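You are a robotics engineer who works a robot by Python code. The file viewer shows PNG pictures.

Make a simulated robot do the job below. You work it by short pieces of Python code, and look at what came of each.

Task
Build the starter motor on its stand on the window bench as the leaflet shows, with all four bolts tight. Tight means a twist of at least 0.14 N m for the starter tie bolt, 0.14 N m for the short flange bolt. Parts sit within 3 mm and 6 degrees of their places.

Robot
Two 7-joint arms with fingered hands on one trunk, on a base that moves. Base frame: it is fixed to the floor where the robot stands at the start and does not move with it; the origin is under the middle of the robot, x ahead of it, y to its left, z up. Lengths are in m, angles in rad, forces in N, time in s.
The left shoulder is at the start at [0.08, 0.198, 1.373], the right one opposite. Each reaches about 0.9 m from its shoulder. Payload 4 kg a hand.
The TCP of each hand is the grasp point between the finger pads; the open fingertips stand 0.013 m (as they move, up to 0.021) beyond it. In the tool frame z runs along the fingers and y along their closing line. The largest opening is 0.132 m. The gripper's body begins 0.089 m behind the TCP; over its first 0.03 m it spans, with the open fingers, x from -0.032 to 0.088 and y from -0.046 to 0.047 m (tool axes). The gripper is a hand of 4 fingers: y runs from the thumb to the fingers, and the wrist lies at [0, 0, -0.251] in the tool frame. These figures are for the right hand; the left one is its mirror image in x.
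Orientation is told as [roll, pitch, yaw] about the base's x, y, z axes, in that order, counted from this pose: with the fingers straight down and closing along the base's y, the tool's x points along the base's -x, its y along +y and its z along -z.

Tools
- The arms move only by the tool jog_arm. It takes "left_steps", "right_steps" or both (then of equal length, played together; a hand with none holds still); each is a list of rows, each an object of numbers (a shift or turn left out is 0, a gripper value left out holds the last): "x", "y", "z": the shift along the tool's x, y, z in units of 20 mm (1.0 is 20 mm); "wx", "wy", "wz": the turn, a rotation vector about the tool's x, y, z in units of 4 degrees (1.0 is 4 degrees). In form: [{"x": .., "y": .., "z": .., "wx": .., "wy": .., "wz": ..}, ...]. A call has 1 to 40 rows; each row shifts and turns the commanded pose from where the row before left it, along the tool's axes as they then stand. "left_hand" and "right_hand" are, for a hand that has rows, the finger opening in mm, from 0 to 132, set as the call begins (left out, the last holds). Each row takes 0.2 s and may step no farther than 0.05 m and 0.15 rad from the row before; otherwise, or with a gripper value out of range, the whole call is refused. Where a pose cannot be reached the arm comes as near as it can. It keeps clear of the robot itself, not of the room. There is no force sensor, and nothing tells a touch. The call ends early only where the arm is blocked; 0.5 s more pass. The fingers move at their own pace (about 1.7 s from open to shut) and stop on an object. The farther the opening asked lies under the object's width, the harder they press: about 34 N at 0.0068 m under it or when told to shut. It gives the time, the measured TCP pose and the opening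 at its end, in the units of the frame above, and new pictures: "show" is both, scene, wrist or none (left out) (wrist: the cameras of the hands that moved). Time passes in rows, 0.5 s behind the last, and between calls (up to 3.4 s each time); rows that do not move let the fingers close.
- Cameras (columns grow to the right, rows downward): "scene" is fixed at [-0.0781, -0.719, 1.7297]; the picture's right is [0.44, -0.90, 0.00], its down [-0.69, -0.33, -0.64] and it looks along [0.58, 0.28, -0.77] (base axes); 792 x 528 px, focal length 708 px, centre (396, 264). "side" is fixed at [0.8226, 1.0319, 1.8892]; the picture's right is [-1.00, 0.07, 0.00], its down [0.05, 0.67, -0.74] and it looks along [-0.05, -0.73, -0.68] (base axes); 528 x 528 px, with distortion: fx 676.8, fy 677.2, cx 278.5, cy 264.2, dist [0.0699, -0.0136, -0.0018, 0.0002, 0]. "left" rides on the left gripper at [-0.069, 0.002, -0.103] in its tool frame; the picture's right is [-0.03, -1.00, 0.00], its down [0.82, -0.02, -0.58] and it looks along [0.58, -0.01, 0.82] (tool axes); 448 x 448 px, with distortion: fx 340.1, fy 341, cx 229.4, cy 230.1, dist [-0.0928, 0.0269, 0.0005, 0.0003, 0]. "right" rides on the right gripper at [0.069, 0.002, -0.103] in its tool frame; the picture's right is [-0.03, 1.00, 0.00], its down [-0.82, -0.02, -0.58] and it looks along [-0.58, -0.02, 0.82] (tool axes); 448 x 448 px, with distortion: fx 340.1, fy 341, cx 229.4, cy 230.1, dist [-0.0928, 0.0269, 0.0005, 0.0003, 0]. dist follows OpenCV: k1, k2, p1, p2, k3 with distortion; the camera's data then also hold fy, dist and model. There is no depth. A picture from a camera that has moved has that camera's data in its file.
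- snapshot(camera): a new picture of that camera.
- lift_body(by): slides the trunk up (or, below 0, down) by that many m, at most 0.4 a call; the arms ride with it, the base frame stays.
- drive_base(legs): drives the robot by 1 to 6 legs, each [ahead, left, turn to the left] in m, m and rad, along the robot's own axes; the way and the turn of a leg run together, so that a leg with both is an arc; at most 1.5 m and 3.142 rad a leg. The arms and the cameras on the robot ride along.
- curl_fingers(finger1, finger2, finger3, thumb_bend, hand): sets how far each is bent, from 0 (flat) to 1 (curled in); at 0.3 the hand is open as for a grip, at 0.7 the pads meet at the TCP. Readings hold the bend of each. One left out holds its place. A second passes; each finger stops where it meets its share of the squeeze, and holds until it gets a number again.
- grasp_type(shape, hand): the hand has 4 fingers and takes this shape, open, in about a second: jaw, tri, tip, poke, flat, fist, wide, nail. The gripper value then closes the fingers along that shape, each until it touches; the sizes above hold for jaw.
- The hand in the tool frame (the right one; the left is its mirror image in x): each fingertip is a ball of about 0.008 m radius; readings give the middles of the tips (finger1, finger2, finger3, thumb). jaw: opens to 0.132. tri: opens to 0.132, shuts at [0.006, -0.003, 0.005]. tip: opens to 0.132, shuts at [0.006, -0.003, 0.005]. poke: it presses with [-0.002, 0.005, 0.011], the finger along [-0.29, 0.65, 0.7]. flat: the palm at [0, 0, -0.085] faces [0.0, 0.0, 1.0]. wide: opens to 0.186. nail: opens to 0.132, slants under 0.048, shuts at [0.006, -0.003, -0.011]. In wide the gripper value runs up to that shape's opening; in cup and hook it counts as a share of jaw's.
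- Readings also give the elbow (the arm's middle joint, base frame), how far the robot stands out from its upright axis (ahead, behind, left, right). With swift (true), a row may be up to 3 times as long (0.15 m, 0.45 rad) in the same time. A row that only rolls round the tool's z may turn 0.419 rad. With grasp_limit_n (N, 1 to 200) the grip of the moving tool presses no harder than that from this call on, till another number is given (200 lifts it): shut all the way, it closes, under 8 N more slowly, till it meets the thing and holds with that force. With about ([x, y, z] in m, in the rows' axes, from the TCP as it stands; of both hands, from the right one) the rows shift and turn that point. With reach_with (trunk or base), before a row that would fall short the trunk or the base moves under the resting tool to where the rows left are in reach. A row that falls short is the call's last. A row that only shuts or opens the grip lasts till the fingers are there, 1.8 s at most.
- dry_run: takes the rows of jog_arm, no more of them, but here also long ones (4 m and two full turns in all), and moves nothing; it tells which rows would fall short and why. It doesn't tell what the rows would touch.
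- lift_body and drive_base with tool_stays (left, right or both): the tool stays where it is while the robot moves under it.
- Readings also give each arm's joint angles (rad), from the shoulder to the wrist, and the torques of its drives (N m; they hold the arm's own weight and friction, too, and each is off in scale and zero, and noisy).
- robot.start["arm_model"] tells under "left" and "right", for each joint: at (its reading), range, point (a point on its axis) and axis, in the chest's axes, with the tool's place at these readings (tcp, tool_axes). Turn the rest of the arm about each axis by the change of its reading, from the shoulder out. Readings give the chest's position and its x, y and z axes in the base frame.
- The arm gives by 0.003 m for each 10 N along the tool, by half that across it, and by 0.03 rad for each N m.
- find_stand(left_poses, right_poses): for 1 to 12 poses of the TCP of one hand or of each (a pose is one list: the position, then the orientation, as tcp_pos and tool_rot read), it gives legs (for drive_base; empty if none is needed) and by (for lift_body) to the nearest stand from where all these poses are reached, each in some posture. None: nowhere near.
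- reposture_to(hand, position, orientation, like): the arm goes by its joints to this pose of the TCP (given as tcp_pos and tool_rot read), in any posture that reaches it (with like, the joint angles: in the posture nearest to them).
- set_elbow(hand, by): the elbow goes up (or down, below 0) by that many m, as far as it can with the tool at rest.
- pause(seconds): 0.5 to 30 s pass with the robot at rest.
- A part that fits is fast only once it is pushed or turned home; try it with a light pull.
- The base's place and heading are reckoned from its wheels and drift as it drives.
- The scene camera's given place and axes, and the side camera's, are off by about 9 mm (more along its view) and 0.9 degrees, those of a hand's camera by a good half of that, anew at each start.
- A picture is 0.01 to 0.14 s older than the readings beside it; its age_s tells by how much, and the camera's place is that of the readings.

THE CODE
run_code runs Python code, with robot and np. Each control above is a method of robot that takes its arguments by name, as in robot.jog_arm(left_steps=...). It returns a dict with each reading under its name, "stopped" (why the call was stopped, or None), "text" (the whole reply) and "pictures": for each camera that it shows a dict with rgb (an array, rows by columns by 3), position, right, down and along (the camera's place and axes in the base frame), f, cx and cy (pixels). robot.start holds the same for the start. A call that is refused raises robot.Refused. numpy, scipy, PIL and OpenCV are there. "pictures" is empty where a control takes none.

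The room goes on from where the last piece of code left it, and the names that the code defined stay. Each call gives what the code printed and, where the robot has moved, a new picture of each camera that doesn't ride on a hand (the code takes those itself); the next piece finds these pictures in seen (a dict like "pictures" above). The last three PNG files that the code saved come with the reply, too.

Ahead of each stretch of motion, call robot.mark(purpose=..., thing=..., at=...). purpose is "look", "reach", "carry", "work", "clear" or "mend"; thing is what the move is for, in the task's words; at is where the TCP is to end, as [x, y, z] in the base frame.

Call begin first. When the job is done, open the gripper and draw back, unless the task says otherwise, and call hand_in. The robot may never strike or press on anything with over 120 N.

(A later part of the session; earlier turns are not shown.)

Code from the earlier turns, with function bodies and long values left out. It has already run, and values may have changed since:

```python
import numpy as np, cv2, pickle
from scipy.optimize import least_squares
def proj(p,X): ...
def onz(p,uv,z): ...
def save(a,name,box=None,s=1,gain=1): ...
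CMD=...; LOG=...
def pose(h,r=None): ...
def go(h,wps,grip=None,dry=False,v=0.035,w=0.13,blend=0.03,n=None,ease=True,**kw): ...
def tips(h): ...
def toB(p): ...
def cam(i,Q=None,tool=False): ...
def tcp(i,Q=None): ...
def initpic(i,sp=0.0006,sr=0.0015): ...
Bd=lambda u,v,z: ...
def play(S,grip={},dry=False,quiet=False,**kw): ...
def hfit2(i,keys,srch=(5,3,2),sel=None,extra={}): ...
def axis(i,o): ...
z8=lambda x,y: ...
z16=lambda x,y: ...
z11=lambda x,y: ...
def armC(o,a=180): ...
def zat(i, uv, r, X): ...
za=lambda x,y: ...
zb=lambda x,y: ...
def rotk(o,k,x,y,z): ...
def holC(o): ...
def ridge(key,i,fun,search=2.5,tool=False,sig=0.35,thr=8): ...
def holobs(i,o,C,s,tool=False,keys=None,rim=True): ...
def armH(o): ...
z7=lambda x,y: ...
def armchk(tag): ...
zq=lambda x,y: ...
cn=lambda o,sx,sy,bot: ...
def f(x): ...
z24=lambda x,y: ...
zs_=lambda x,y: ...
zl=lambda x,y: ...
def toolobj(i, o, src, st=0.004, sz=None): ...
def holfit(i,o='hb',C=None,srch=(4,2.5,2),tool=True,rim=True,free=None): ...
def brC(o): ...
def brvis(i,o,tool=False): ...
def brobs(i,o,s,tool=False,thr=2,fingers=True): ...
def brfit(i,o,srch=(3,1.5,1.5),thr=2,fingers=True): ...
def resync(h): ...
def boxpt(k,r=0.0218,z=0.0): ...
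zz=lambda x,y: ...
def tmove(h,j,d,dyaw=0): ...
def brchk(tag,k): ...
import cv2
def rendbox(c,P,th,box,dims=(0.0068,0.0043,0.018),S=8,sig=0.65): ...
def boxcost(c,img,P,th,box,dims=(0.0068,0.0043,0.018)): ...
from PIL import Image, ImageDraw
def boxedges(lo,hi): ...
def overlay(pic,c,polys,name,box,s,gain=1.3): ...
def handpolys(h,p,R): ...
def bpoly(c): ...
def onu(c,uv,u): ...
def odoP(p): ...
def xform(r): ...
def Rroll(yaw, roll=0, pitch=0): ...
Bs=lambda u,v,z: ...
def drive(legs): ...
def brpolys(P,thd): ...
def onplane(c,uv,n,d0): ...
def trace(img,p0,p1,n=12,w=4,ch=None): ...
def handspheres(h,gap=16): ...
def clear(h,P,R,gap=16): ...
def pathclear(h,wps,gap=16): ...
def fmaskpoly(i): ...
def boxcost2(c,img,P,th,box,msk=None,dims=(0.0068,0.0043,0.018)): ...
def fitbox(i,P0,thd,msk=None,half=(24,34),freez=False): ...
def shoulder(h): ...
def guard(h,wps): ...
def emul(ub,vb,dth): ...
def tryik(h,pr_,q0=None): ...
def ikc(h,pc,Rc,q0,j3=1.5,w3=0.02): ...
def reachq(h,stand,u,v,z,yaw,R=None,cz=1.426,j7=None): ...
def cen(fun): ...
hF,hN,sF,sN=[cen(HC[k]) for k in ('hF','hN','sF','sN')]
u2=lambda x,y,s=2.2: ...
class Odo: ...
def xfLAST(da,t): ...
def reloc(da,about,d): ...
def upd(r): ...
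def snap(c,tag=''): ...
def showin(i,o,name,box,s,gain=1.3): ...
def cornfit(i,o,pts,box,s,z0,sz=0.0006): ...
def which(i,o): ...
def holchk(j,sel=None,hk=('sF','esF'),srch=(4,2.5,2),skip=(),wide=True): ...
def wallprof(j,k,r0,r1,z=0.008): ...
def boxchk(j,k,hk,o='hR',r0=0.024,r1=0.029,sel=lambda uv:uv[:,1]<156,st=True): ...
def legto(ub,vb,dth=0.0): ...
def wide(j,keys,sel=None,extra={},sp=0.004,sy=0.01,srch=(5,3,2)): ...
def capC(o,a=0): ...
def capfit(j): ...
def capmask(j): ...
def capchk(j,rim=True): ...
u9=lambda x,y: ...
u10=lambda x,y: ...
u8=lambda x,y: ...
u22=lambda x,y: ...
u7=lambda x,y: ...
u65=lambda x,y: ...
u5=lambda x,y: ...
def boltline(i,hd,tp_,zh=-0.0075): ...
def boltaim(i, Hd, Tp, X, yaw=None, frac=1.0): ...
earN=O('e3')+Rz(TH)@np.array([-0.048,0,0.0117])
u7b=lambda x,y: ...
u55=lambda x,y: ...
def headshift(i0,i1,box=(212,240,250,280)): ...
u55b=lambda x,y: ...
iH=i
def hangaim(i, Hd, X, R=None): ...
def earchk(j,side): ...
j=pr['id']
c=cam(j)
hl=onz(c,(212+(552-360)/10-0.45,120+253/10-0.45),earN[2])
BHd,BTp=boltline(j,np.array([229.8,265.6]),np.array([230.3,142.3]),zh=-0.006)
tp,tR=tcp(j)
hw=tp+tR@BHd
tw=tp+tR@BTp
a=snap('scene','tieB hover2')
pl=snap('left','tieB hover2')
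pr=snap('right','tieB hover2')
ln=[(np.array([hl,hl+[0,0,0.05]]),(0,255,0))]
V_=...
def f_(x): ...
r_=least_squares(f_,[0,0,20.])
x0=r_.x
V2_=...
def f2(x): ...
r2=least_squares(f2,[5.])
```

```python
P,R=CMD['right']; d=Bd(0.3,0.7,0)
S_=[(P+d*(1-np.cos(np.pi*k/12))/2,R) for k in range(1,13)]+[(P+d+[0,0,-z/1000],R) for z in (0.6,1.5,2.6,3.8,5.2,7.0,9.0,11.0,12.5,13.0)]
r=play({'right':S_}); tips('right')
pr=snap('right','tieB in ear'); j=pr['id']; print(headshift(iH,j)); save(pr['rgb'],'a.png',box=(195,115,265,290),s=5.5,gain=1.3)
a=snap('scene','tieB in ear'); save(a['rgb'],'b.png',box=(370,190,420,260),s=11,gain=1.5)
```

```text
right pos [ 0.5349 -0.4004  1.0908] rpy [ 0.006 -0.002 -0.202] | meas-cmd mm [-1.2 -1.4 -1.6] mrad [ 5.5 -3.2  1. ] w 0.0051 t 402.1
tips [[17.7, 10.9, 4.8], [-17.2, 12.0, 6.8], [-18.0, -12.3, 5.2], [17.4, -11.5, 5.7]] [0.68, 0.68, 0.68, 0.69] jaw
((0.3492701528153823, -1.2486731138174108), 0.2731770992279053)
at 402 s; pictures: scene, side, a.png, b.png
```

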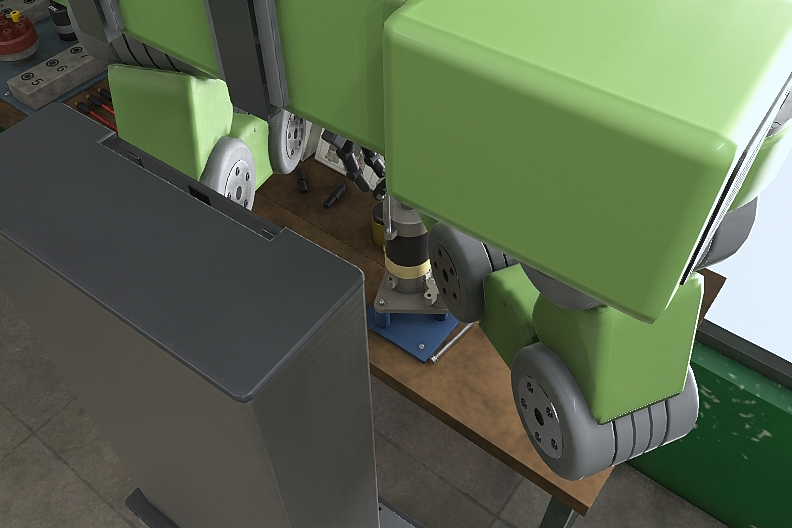

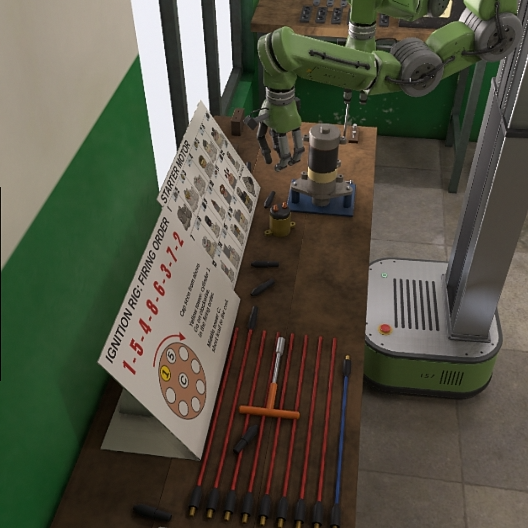

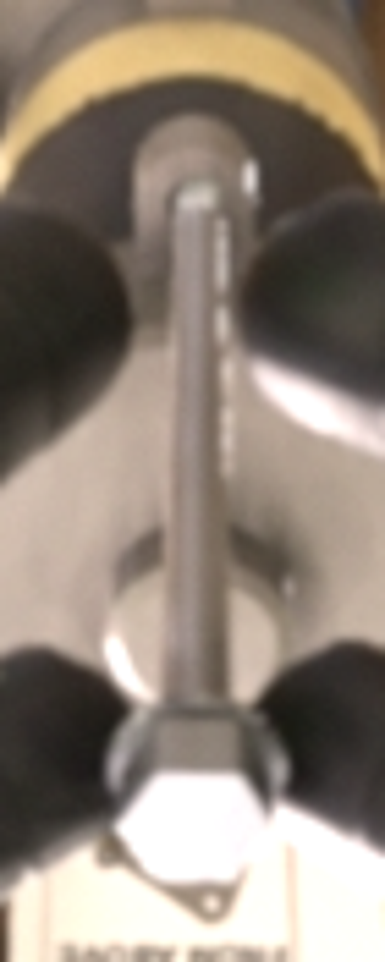

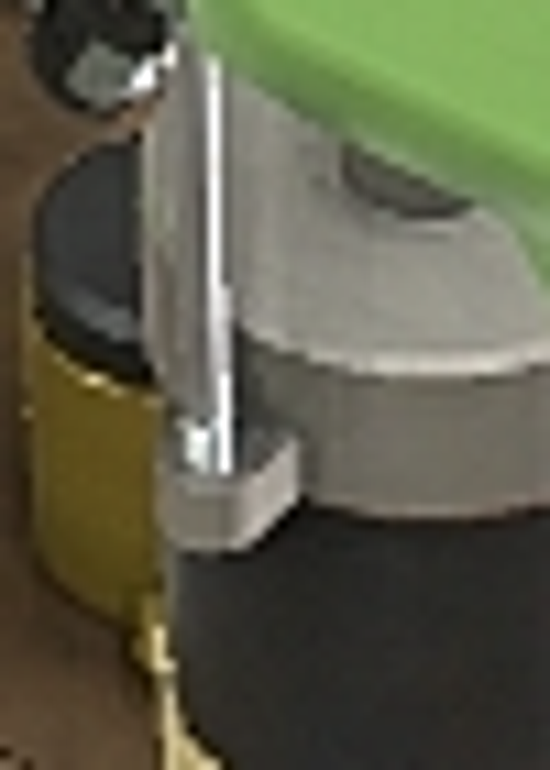

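```python
P,R=CMD['right']
r=go('right',[(P+Bd(0.5,0.8,-96),R)],v=0.009); tips('right')
pr=snap('right','tieB low'); j=pr['id']; print(headshift(iH,j)); save(pr['rgb'],'a.png',box=(190,110,270,290),s=5.5,gain=1.3)
a=snap('scene','tieB low'); save(a['rgb'],'b.png',box=(368,205,428,305),s=9,gain=1.5)
pl=snap('left','tieB low'); save(pl['rgb'],'c.png',box=(235,270,305,420),s=6,gain=1.6)
```

```text
right pos [ 0.5365 -0.3988  0.9942] rpy [ 0.006 -0.002 -0.202] | meas-cmd mm [-0.3 -0.6 -2.2] mrad [ 5.5 -3.2  1. ] w 0.0051 t 405.2
tips [[17.7, 10.9, 4.8], [-17.2, 12.0, 6.8], [-18.0, -12.3, 5.2], [17.4, -11.5, 5.7]] [0.68, 0.68, 0.68, 0.69] jaw
((0.3177831182455648, -3.293853642138483), 0.06701599299907685)
at 405 s; pictures: scene, side, a.png, b.png, c.png
```

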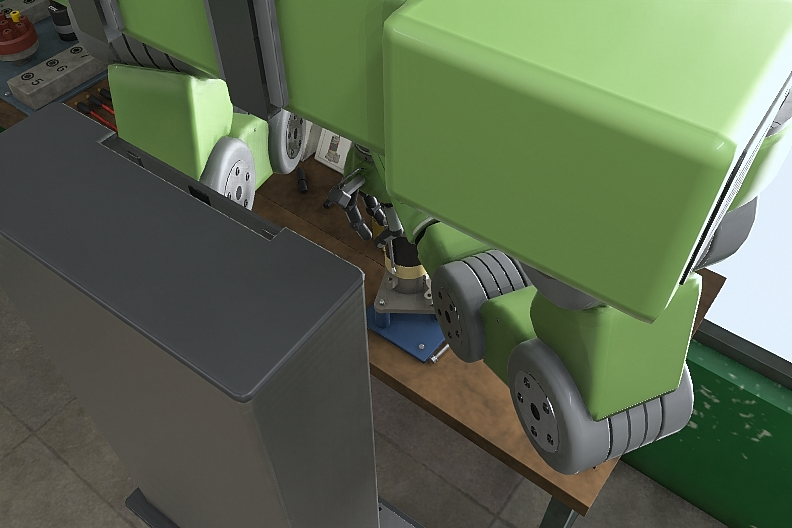

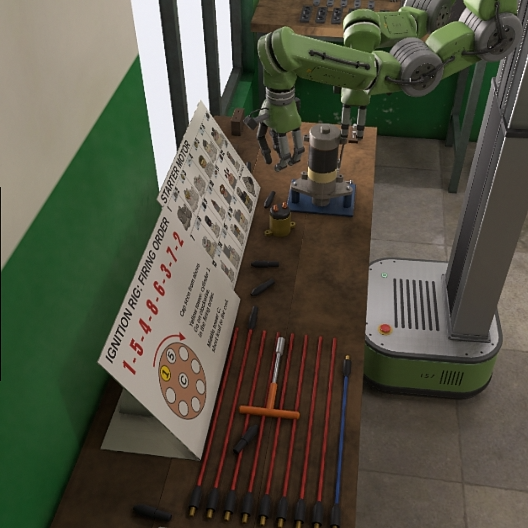

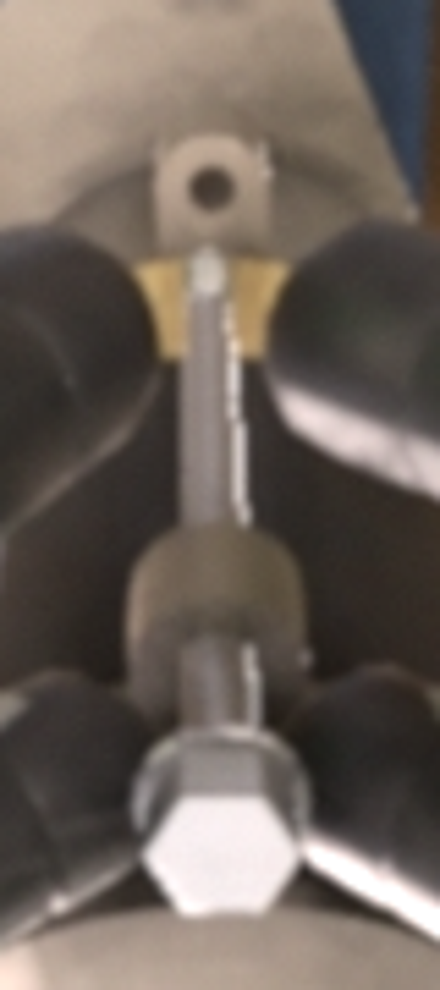

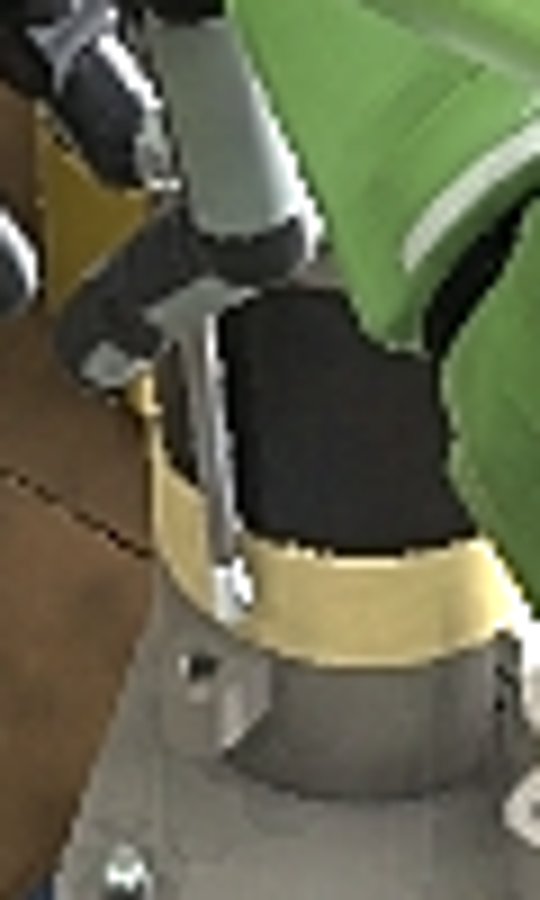

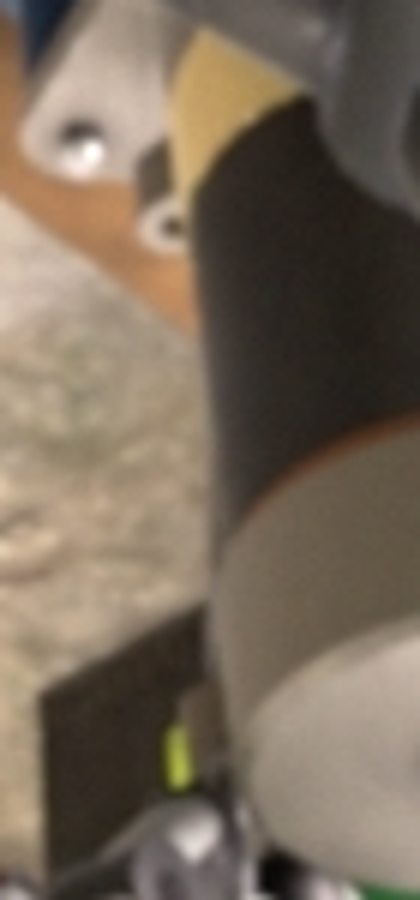

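```python
P,R=CMD['right']; print('TCP',toB(pose('right')[0])*1000)
r=go('right',[(P+Bd(2.0,0,0),R)],n=4)
pr=snap('right','tieB low2'); j=pr['id']; save(pr['rgb'],'a.png',box=(190,110,270,290),s=5.5,gain=1.3); print('TCP',toB(pose('right')[0])*1000)
a=snap('scene','tieB low2'); save(a['rgb'],'b.png',box=(368,235,418,305),s=11,gain=1.5)
```

```text
TCP [-65.6999  -0.3243 994.2   ]
right pos [ 0.5384 -0.3995  0.9945] rpy [ 0.006 -0.002 -0.204] | meas-cmd mm [-0.4 -0.8 -1.9] mrad [ 5.5 -3.2 -1. ] w 0.0051 t 406.7
TCP [-63.6927  -0.5908 994.5   ]
at 407 s; pictures: scene, side, a.png, b.png
```

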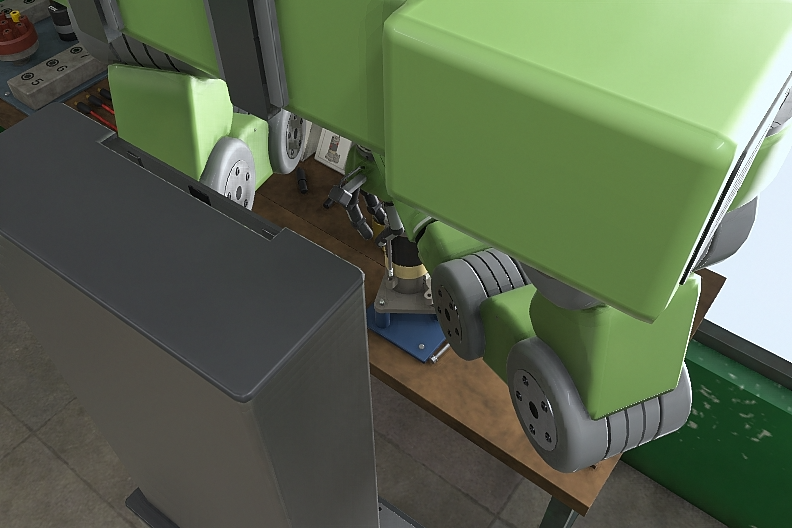

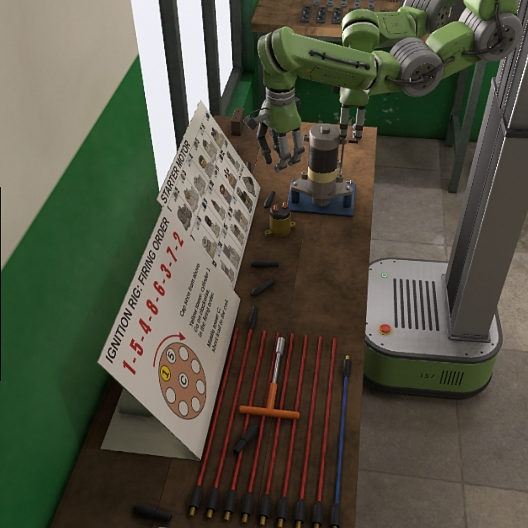

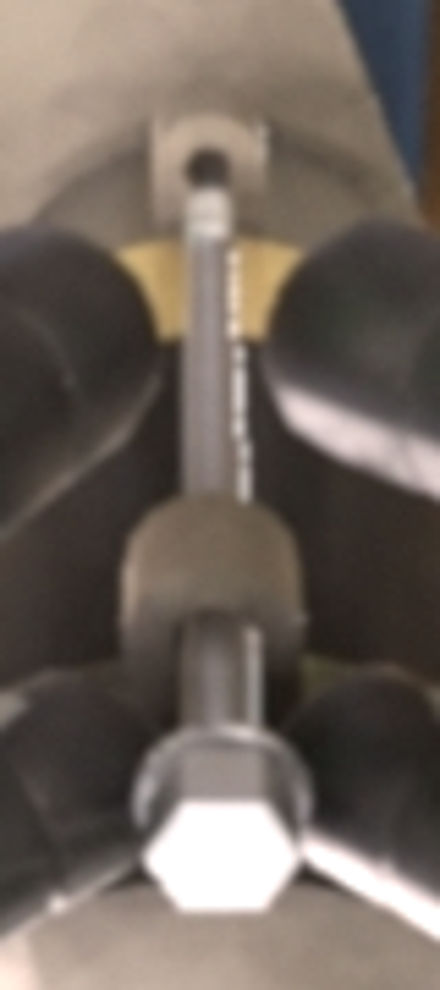

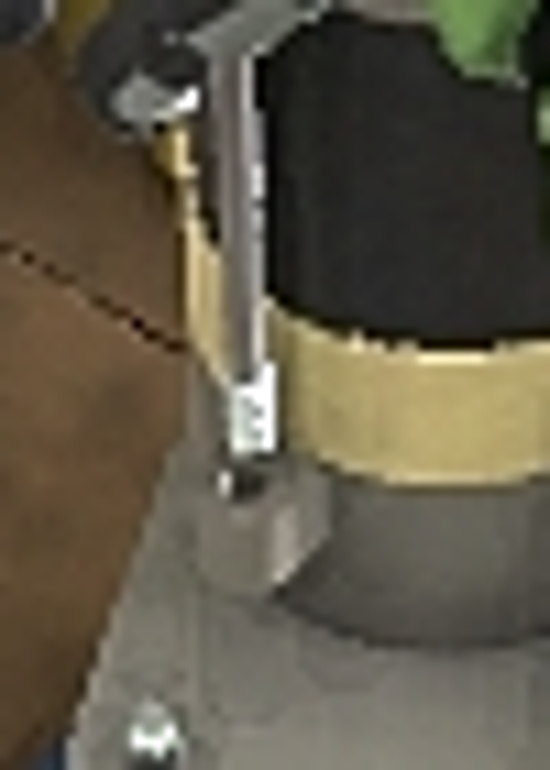

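```python
def tiptri(V,X0,rr_=0.0019,x0=(0,0,5.)):
    def f_(x):
        out=[]
        for c_,pt,ho in V:
            X_=X0+Bd(*x); d=(np.array(c_['position'])-X_)*[1,1,0]; X_=X_+rr_*d/np.linalg.norm(d)
            out+=list(np.array(proj(c_,X_)).ravel()-np.array(proj(c_,X0)).ravel()-(np.array(pt)-np.array(ho)))
        return out
    r_=least_squares(f_,list(x0)); print('rel hole',np.round(r_.x,2),np.round(r_.fun,2)); return r_.x
initpic(j)
x=tiptri([(cam(a['id']),np.array([254,453])/11,np.array([245,482])/11),(cam(j),np.array([209,187])/5.5,np.array([207,166])/5.5)],hN)
x=tiptri([(cam(a['id']),np.array([251,381])/11,np.array([245,482])/11),(cam(j),np.array([209,238])/5.5,np.array([207,166])/5.5)],hN,0.0025,(0,0,20.))
for z in (4,6,8): print(z,toB(onz(cam(j),np.array([209,187])/5.5-0.41+[190,110],hN[2]+z/1000))*1000-toB(onz(cam(j),np.array([207,166])/5.5-0.41+[190,110],hN[2]))*1000+[1.9,0,0])
```

```text
rel hole [2.42 0.23 6.31] [-0.03  0.02 -0.01  0.01]
rel hole [ 2.97  0.12 23.27] [ 0.38 -0.25  0.08 -0.17]
4 [3.281  0.2311 4.    ]
6 [2.5138 0.2318 6.    ]
8 [1.7466 0.2325 8.    ]
at 407 s; pictures: none, as the robot has not moved
```

```python
P,R=CMD['right']
r=go('right',[(P+Bd(1.8,0,-2),R)],n=5)
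pr=snap('right','tieB low3'); j=pr['id']; initpic(j); save(pr['rgb'],'a.png',box=(205,115,255,170),s=12,gain=1.3); print('TCP',toB(pose('right')[0])*1000)
a=snap('scene','tieB low3'); save(a['rgb'],'b.png',box=(375,255,410,295),s=16,gain=1.5)
```

```text
right pos [ 0.5403 -0.3987  0.9932] rpy [ 0.006 -0.002 -0.204] | meas-cmd mm [-0.2  0.4 -1.2] mrad [ 5.5 -3.2 -1. ] w 0.0051 t 408.3
TCP [-62.0143   0.6063 993.2   ]
at 409 s; pictures: scene, side, a.png, b.png
```

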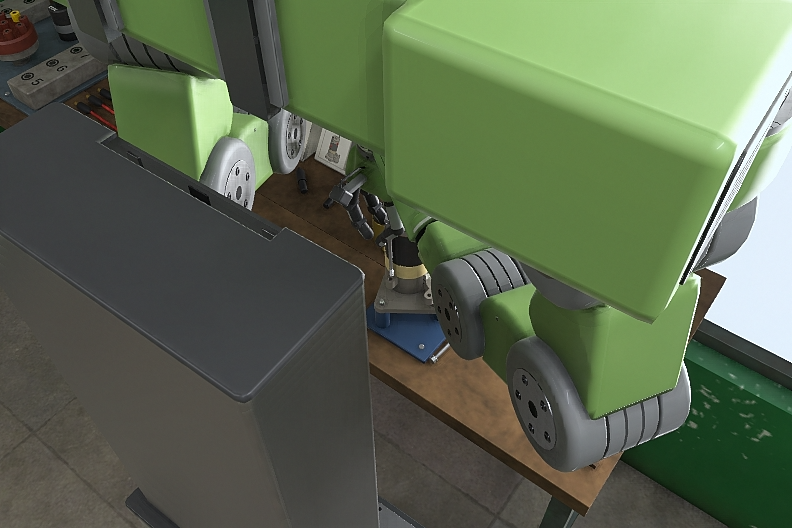

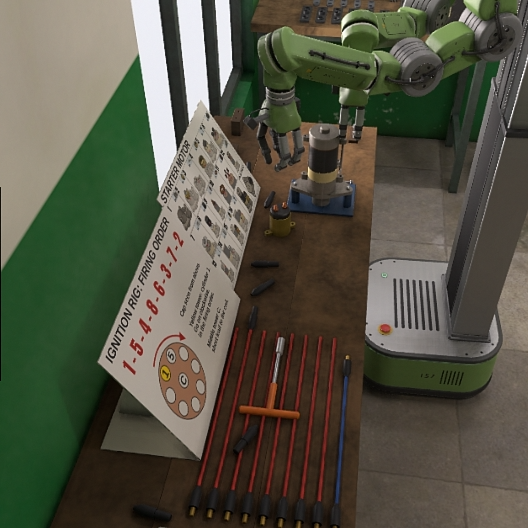

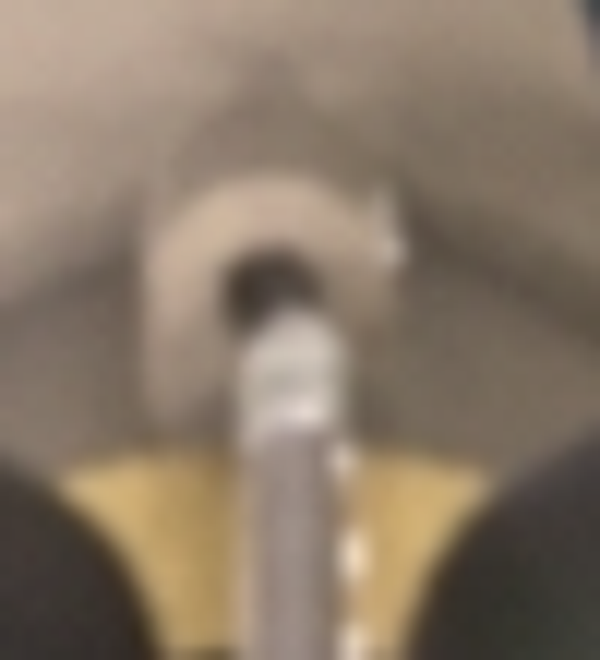

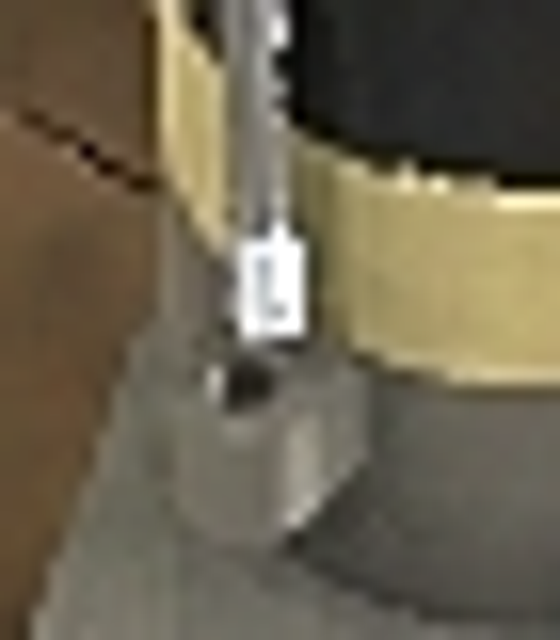

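```python
import inspect
r1=snap('right','tieB low3b'); s1=snap('scene','tieB low3b'); l1=snap('left','tieB low3b')
j=r1['id']; a=s1['id']; k=l1['id']; print(j,a,k)
def crop(i,box,s,name,gain=1.3):
    im=np.clip(LOG[i]['rgb'][box[1]:box[3],box[0]:box[2]]*float(gain),0,255).astype(np.uint8)
    Image.fromarray(im).resize((int(im.shape[1]*s),int(im.shape[0]*s)),Image.BICUBIC).save(name)
print(proj(cam(j),hN),proj(cam(a),hN),proj(cam(k),hN))
crop(j,(205,115,255,165),14,'a.png',1.5); crop(a,(375,255,415,295),16,'b.png',1.5); crop(j,(0,0,448,448),2,'c.png')
```

```text
257 258 259
[227.9333 136.2279] [389.7922 278.3825] [262.8622 308.1834]
at 409 s; pictures: a.png, b.png, c.png
```

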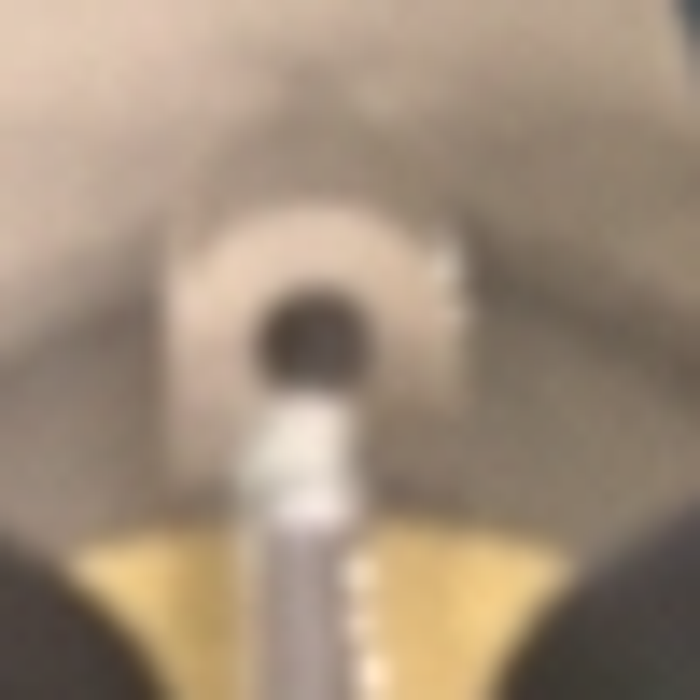

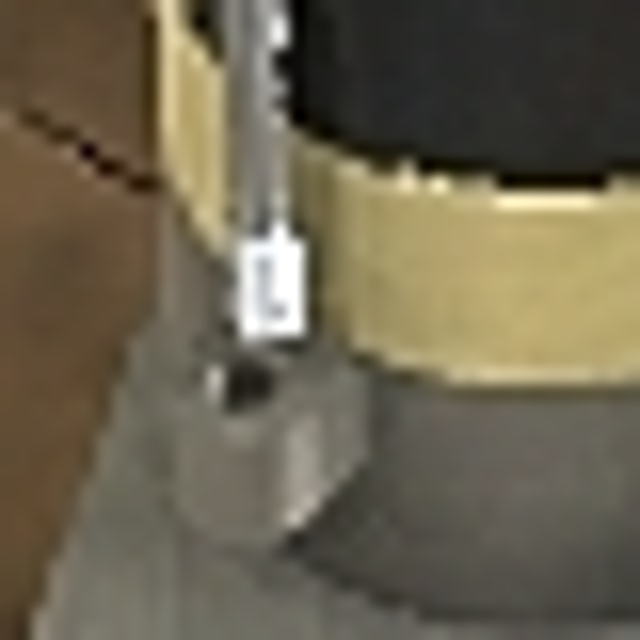

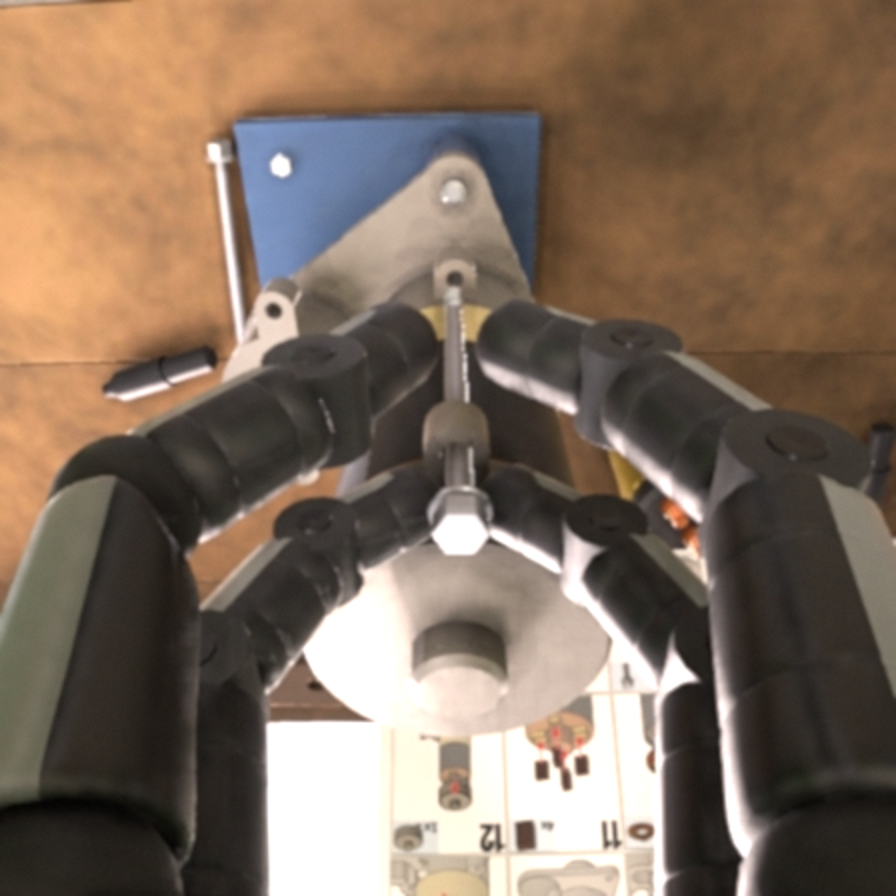

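```python
def px(box,s,p): return (box[0]+p[0]/s-0.5, box[1]+p[1]/s-0.5)
x=tiptri([(cam(a),px((375,255),16,(272,340)),px((375,255),16,(246,382))),(cam(j),px((205,115),14,(303,395)),px((205,115),14,(315,343)))],hN)
ims=[]
for q in range(3):
    p=snap('right'); ims.append(cv2.resize(p['rgb'][120:165,210:245],None,fx=10,fy=10,interpolation=cv2.INTER_CUBIC)); print(p['id'],p.get('age_s'))
ims.append(cv2.resize(LOG[255]['rgb'][120:165,210:245],None,fx=10,fy=10,interpolation=cv2.INTER_CUBIC))
Image.fromarray(np.hstack(ims)).save('a.png')
crop(k,(235,240,295,330),9,'b.png',1.5)
print(toB(tcp(j)[0]),toB(CMD['right'][0]))
```

```text
rel hole [ 2.39 -0.71  6.49] [-0.38  0.22 -0.09  0.17]
260 0.047
261 0.047
262 0.047
[-0.0617  0.      0.9932] [-0.0617  0.0003  0.9944]
at 409 s; pictures: a.png, b.png
```

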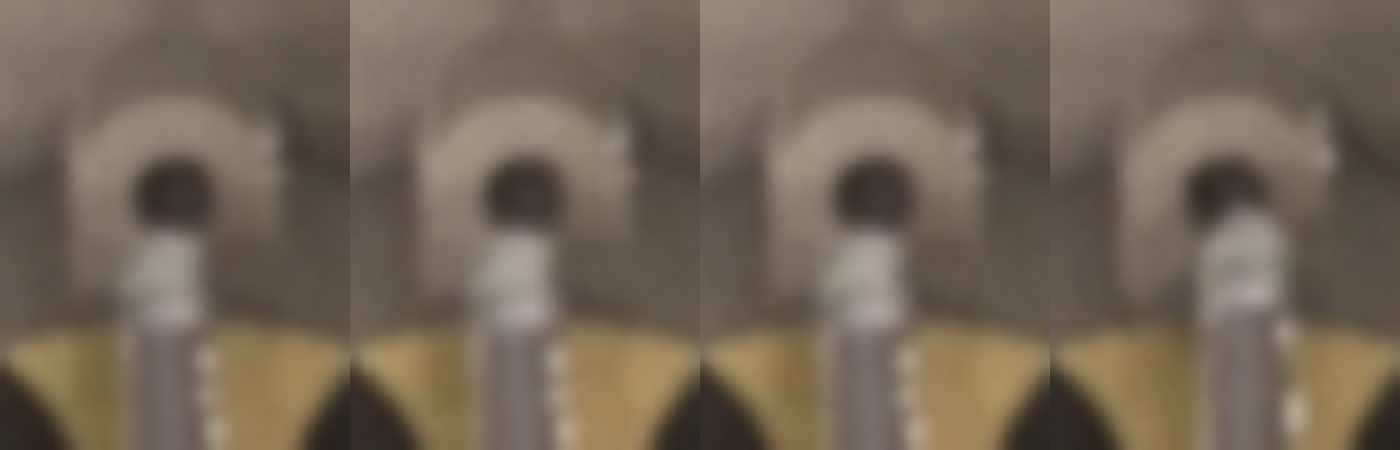

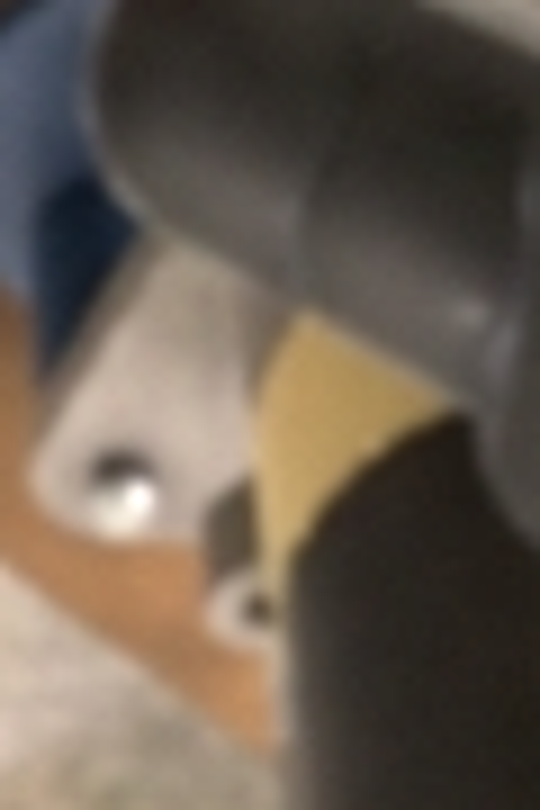

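```python
ims=[];ims2=[];ids=[]
for dt in (0.6,0.65,0.7,0.55):
    r=robot.pause(seconds=dt); upd(r)
    p=snap('right'); q=snap('scene'); ids.append((p['id'],q['id']))
    ims.append(cv2.resize(np.clip(p['rgb'][120:165,210:245]*1.5,0,255).astype(np.uint8),None,fx=10,fy=10,interpolation=cv2.INTER_CUBIC))
    ims2.append(cv2.resize(np.clip(q['rgb'][260:290,378:403]*1.5,0,255).astype(np.uint8),None,fx=14,fy=14,interpolation=cv2.INTER_CUBIC))
print(ids,r['t'])
Image.fromarray(np.vstack([np.hstack(ims),np.hstack(ims2)])).save('a.png')
```

```text
[(263, 264), (265, 266), (267, 268), (269, 270)] 411.2
at 411 s; pictures: scene, side, a.png
```

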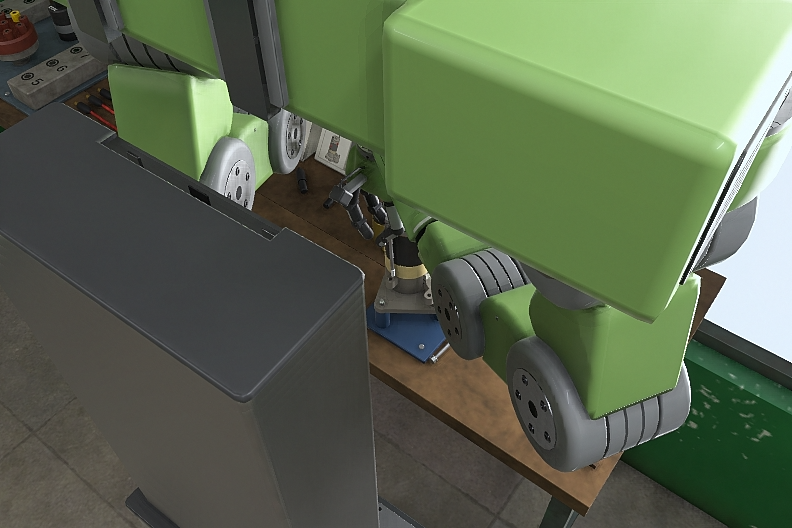

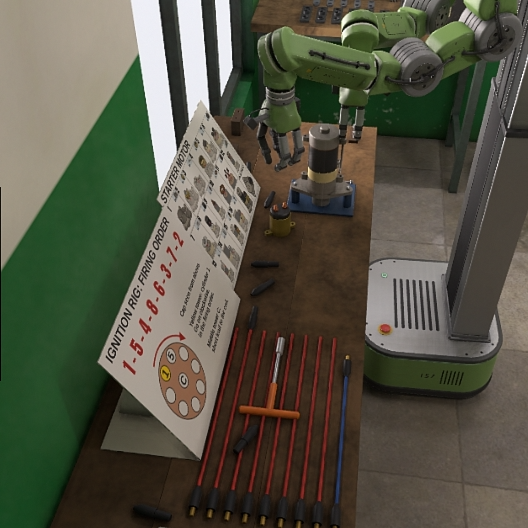

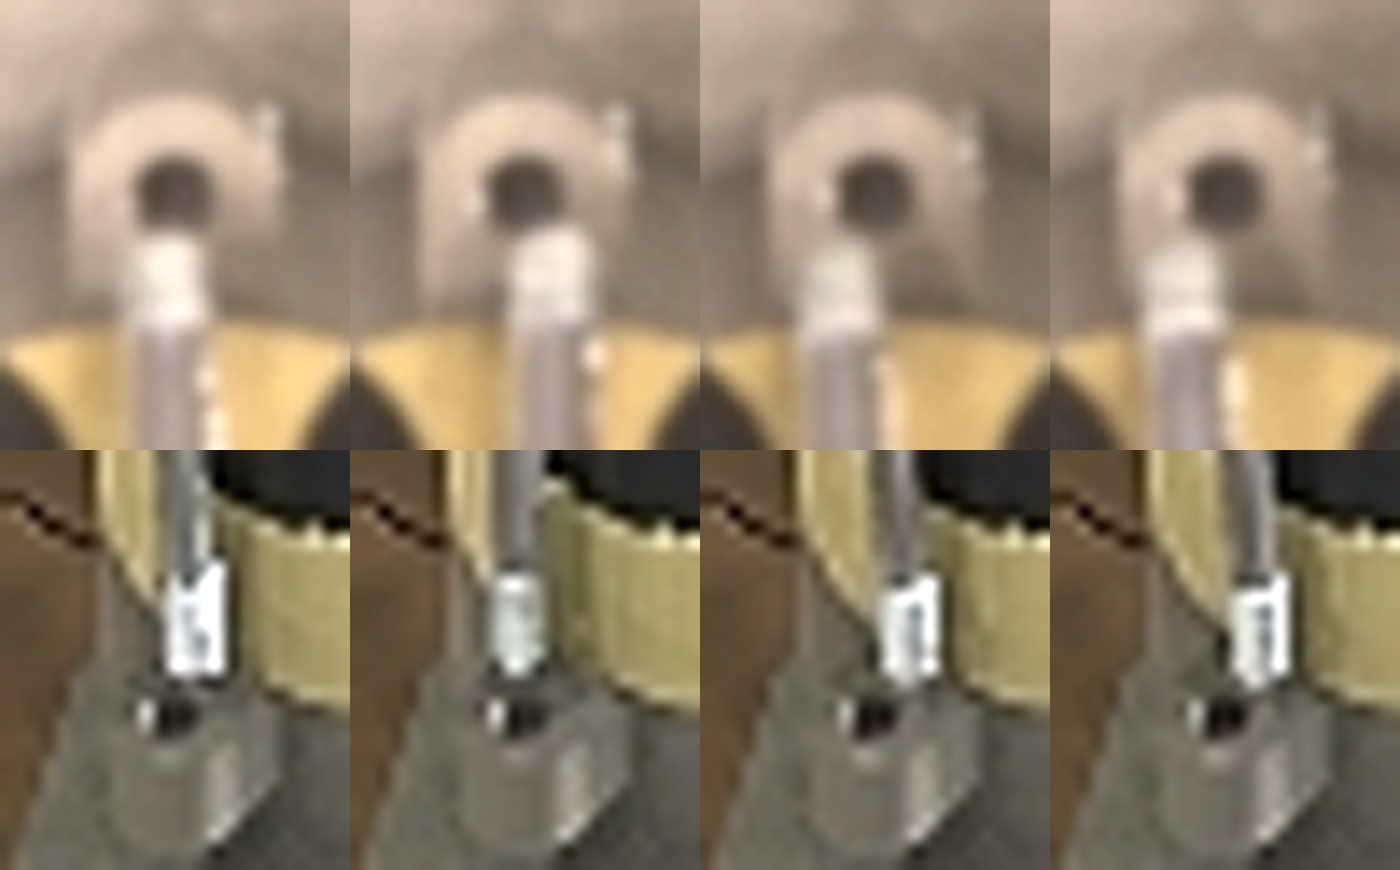

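```python
crop(269,(200,190,260,285),10,'a.png',1.6)
sd=seen['side']; print(sd['rgb'].shape)
im=np.clip(sd['rgb'][105:200,315:375]*1.6,0,255).astype(np.uint8); Image.fromarray(im).resize((600,950),Image.BICUBIC).save('b.png')
crop(270,(372,205,420,290),11,'c.png',1.6)
print(toB(earN),toB(hN))
```

```text
(528, 528, 3)
[-0.0482 -0.0004  0.9743] [-0.048  -0.      0.8623]
at 411 s; pictures: a.png, b.png, c.png
```

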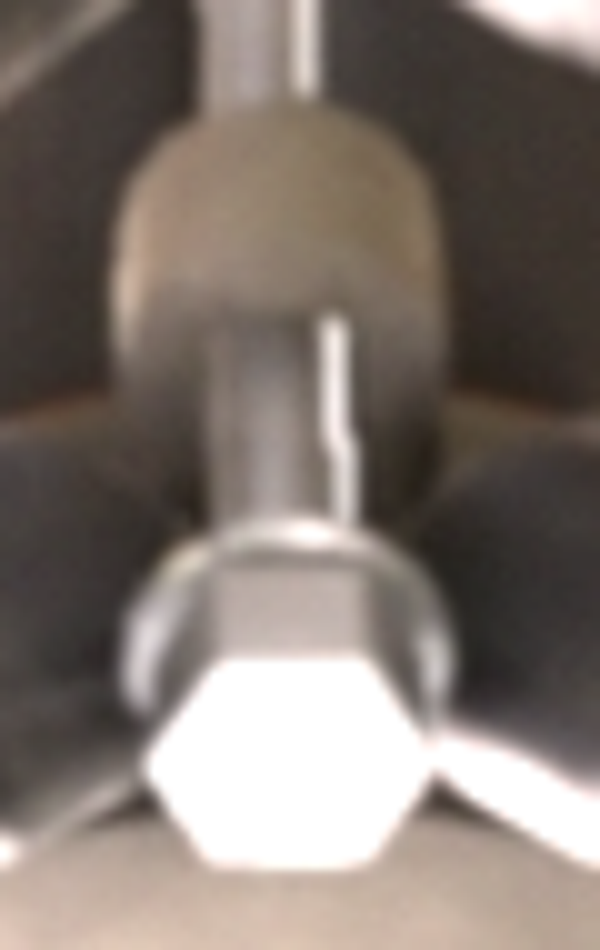

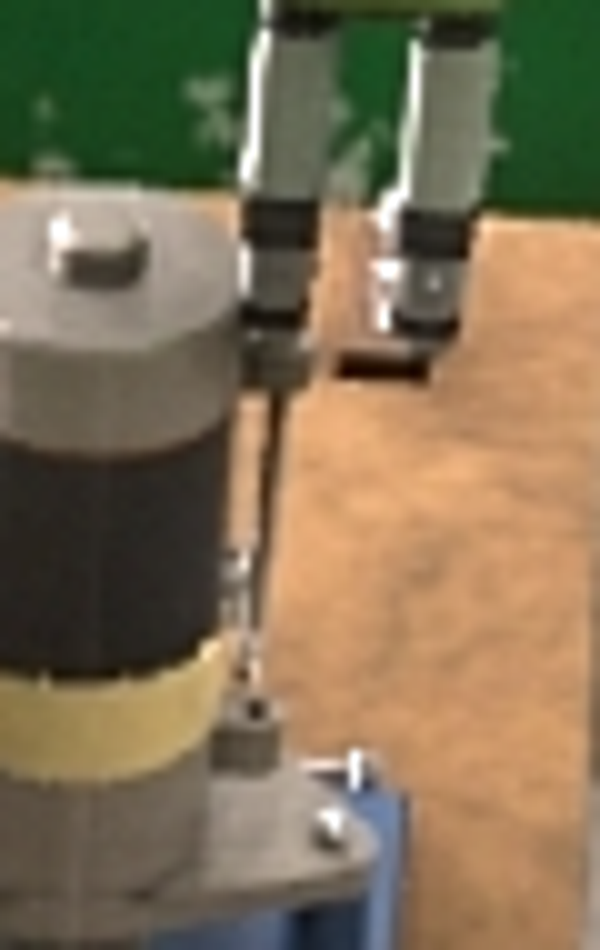

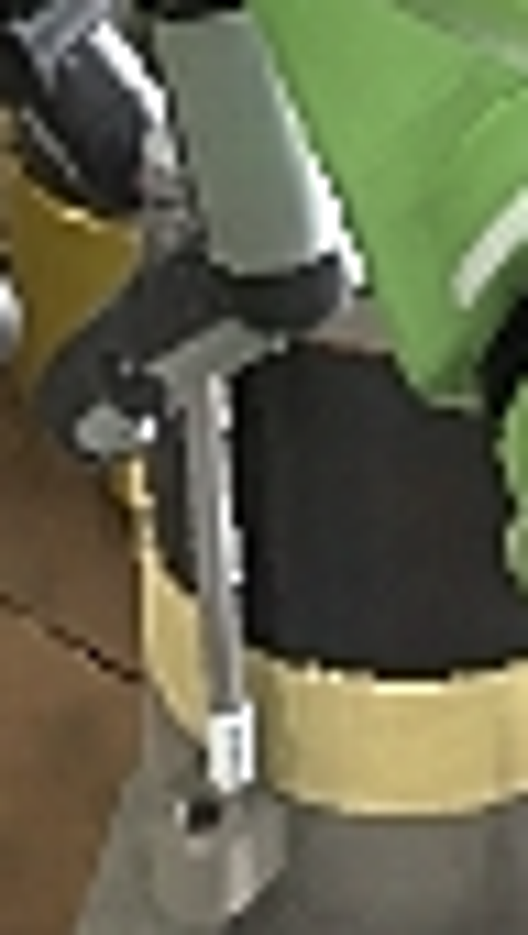

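```python
cp,cR=CMD['right']; tgt=cp+Bd(0.7,0,-3)
robot.mark(purpose='carry',thing='starter tie bolt',at=[float(x) for x in tgt])
r=go('right',[(tgt,cR)],n=3)
def swing(dts=(0.62,0.65,0.55)):
    ims=[];ims2=[];ids=[]
    for dt in (None,)+tuple(dts):
        if dt: upd(robot.pause(seconds=dt))
        p=snap('right'); q=snap('scene'); ids.append((p['id'],q['id']))
        c=np.round(np.array(proj(cam(p['id']),hN)).ravel()).astype(int)
        ims.append(cv2.resize(np.clip(p['rgb'][c[1]-16:c[1]+29,c[0]-18:c[0]+17]*1.5,0,255).astype(np.uint8),None,fx=10,fy=10,interpolation=cv2.INTER_CUBIC))
        ims2.append(cv2.resize(np.clip(q['rgb'][260:290,378:403]*1.5,0,255).astype(np.uint8),None,fx=14,fy=14,interpolation=cv2.INTER_CUBIC))
    Image.fromarray(np.vstack([np.hstack(ims),np.hstack(ims2)])).save('a.png'); print(ids,c); return ids
ids=swing((0.65,))
print(toB(tcp(ids[-1][0])[0]),toB(CMD['right'][0]))
crop(ids[-1][0],(200,190,260,285),8,'b.png',1.6)
```

```text
right pos [ 0.5417 -0.4002  0.9896] rpy [ 0.006 -0.002 -0.202] | meas-cmd mm [ 0.5 -1.1 -1.8] mrad [ 5.5 -3.2  1. ] w 0.0055 t 412.1
[(271, 272), (273, 274)] [229 136]
[-0.0601 -0.0007  0.9897] [-0.061   0.0003  0.9914]
at 413 s; pictures: scene, side, a.png, b.png
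```

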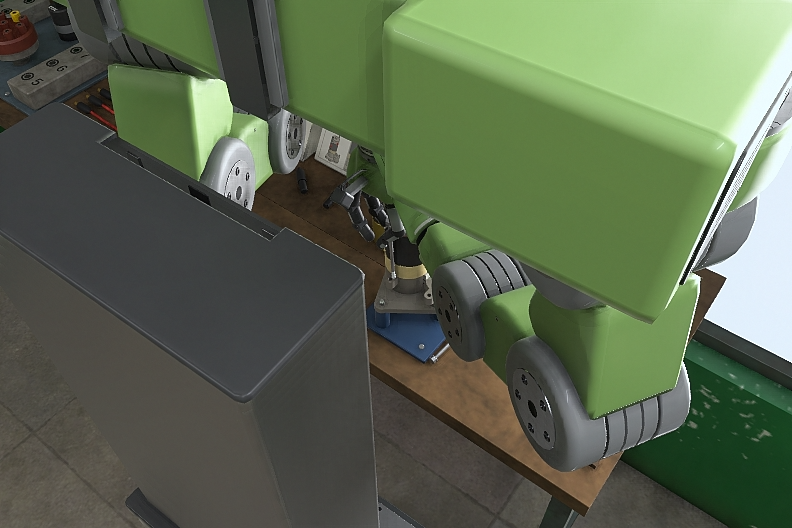

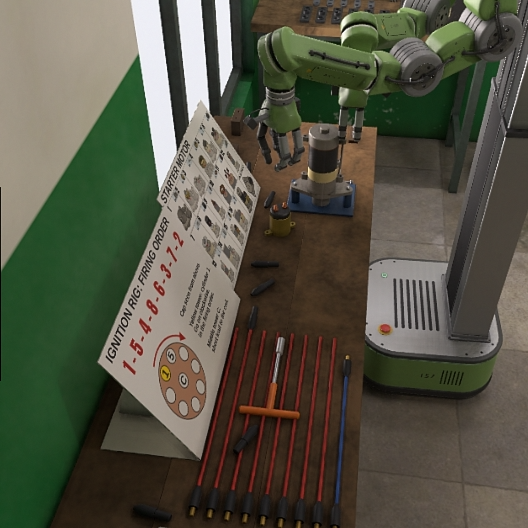

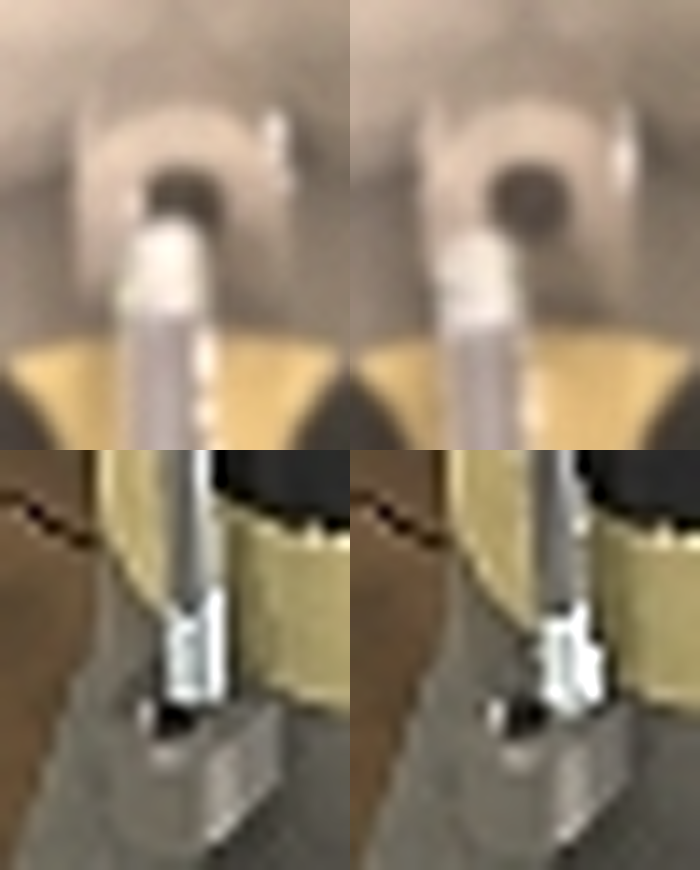

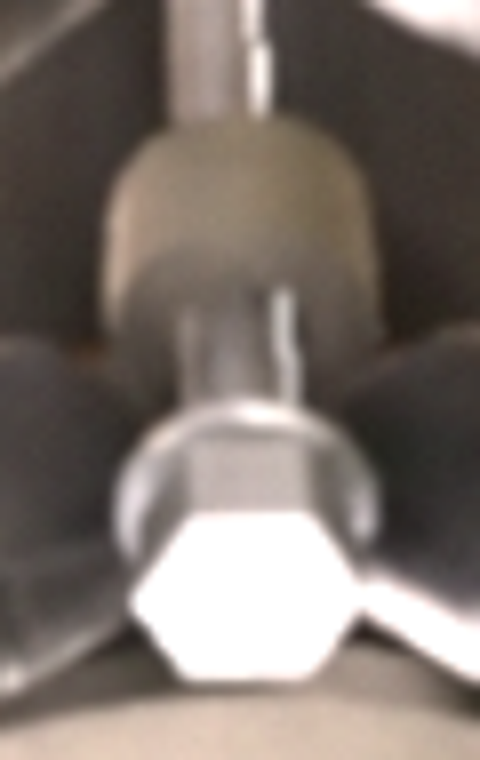

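```python
for (jr,js),tr,ts in zip(ids,[(167,215),(478-350,228)],[(197,703-450),(570-350,710-450)]):
    tiptri([(cam(js),px((378,260),14,ts),px((378,260),14,(175,268))),(cam(jr),px((211,120),10,tr),px((211,120),10,(183,200)))],hN)
sd=seen['side']
im=np.clip(sd['rgb'][130:190,325:360]*1.6,0,255).astype(np.uint8); Image.fromarray(im).resize((35*16,60*16),Image.BICUBIC).save('b.png')
```

```text
rel hole [ 1.73 -1.2   3.74] [-0.31  0.18 -0.07  0.14]
rel hole [ 2.58 -3.99  3.83] [-0.23  0.14 -0.05  0.11]
at 413 s; pictures: b.png
```

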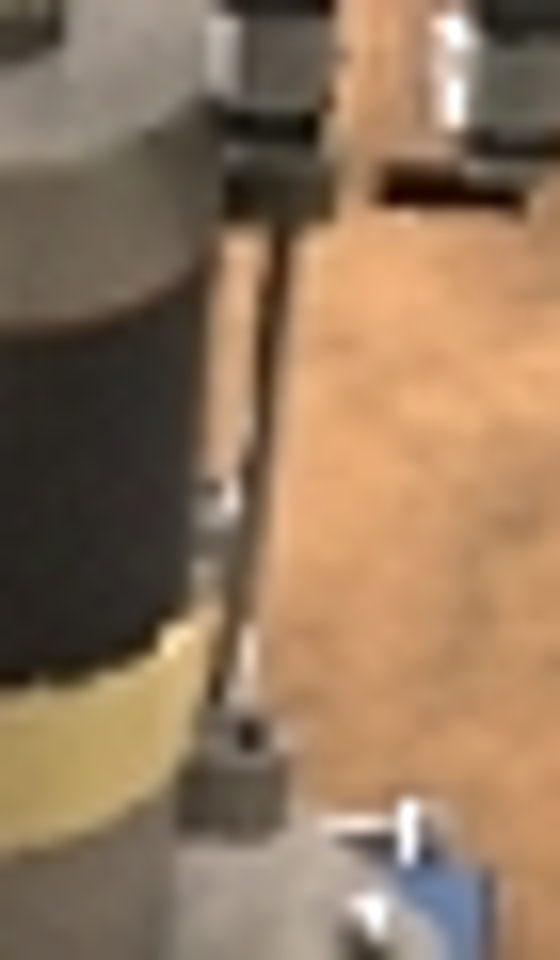

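```python
cp,cR=CMD['right']; tgt=cp+Bd(0.6,0.7,-1.2)
r=go('right',[(tgt,cR)],n=3)
ids=swing((0.65,0.65,0.65))
print(toB(tcp(ids[-1][0])[0]),toB(CMD['right'][0]))
crop(ids[-1][0],(180,190,280,285),8,'b.png',1.6)
```

```text
right pos [ 0.5417 -0.3989  0.9891] rpy [ 0.006 -0.002 -0.204] | meas-cmd mm [-0.2 -0.3 -1.1] mrad [ 5.5 -3.2 -1. ] w 0.0057 t 413.8
[(275, 276), (277, 278), (279, 280), (281, 282)] [227 137]
[-0.0608  0.0006  0.9888] [-0.0604  0.001   0.9902]
at 416 s; pictures: scene, side, a.png, b.png
```

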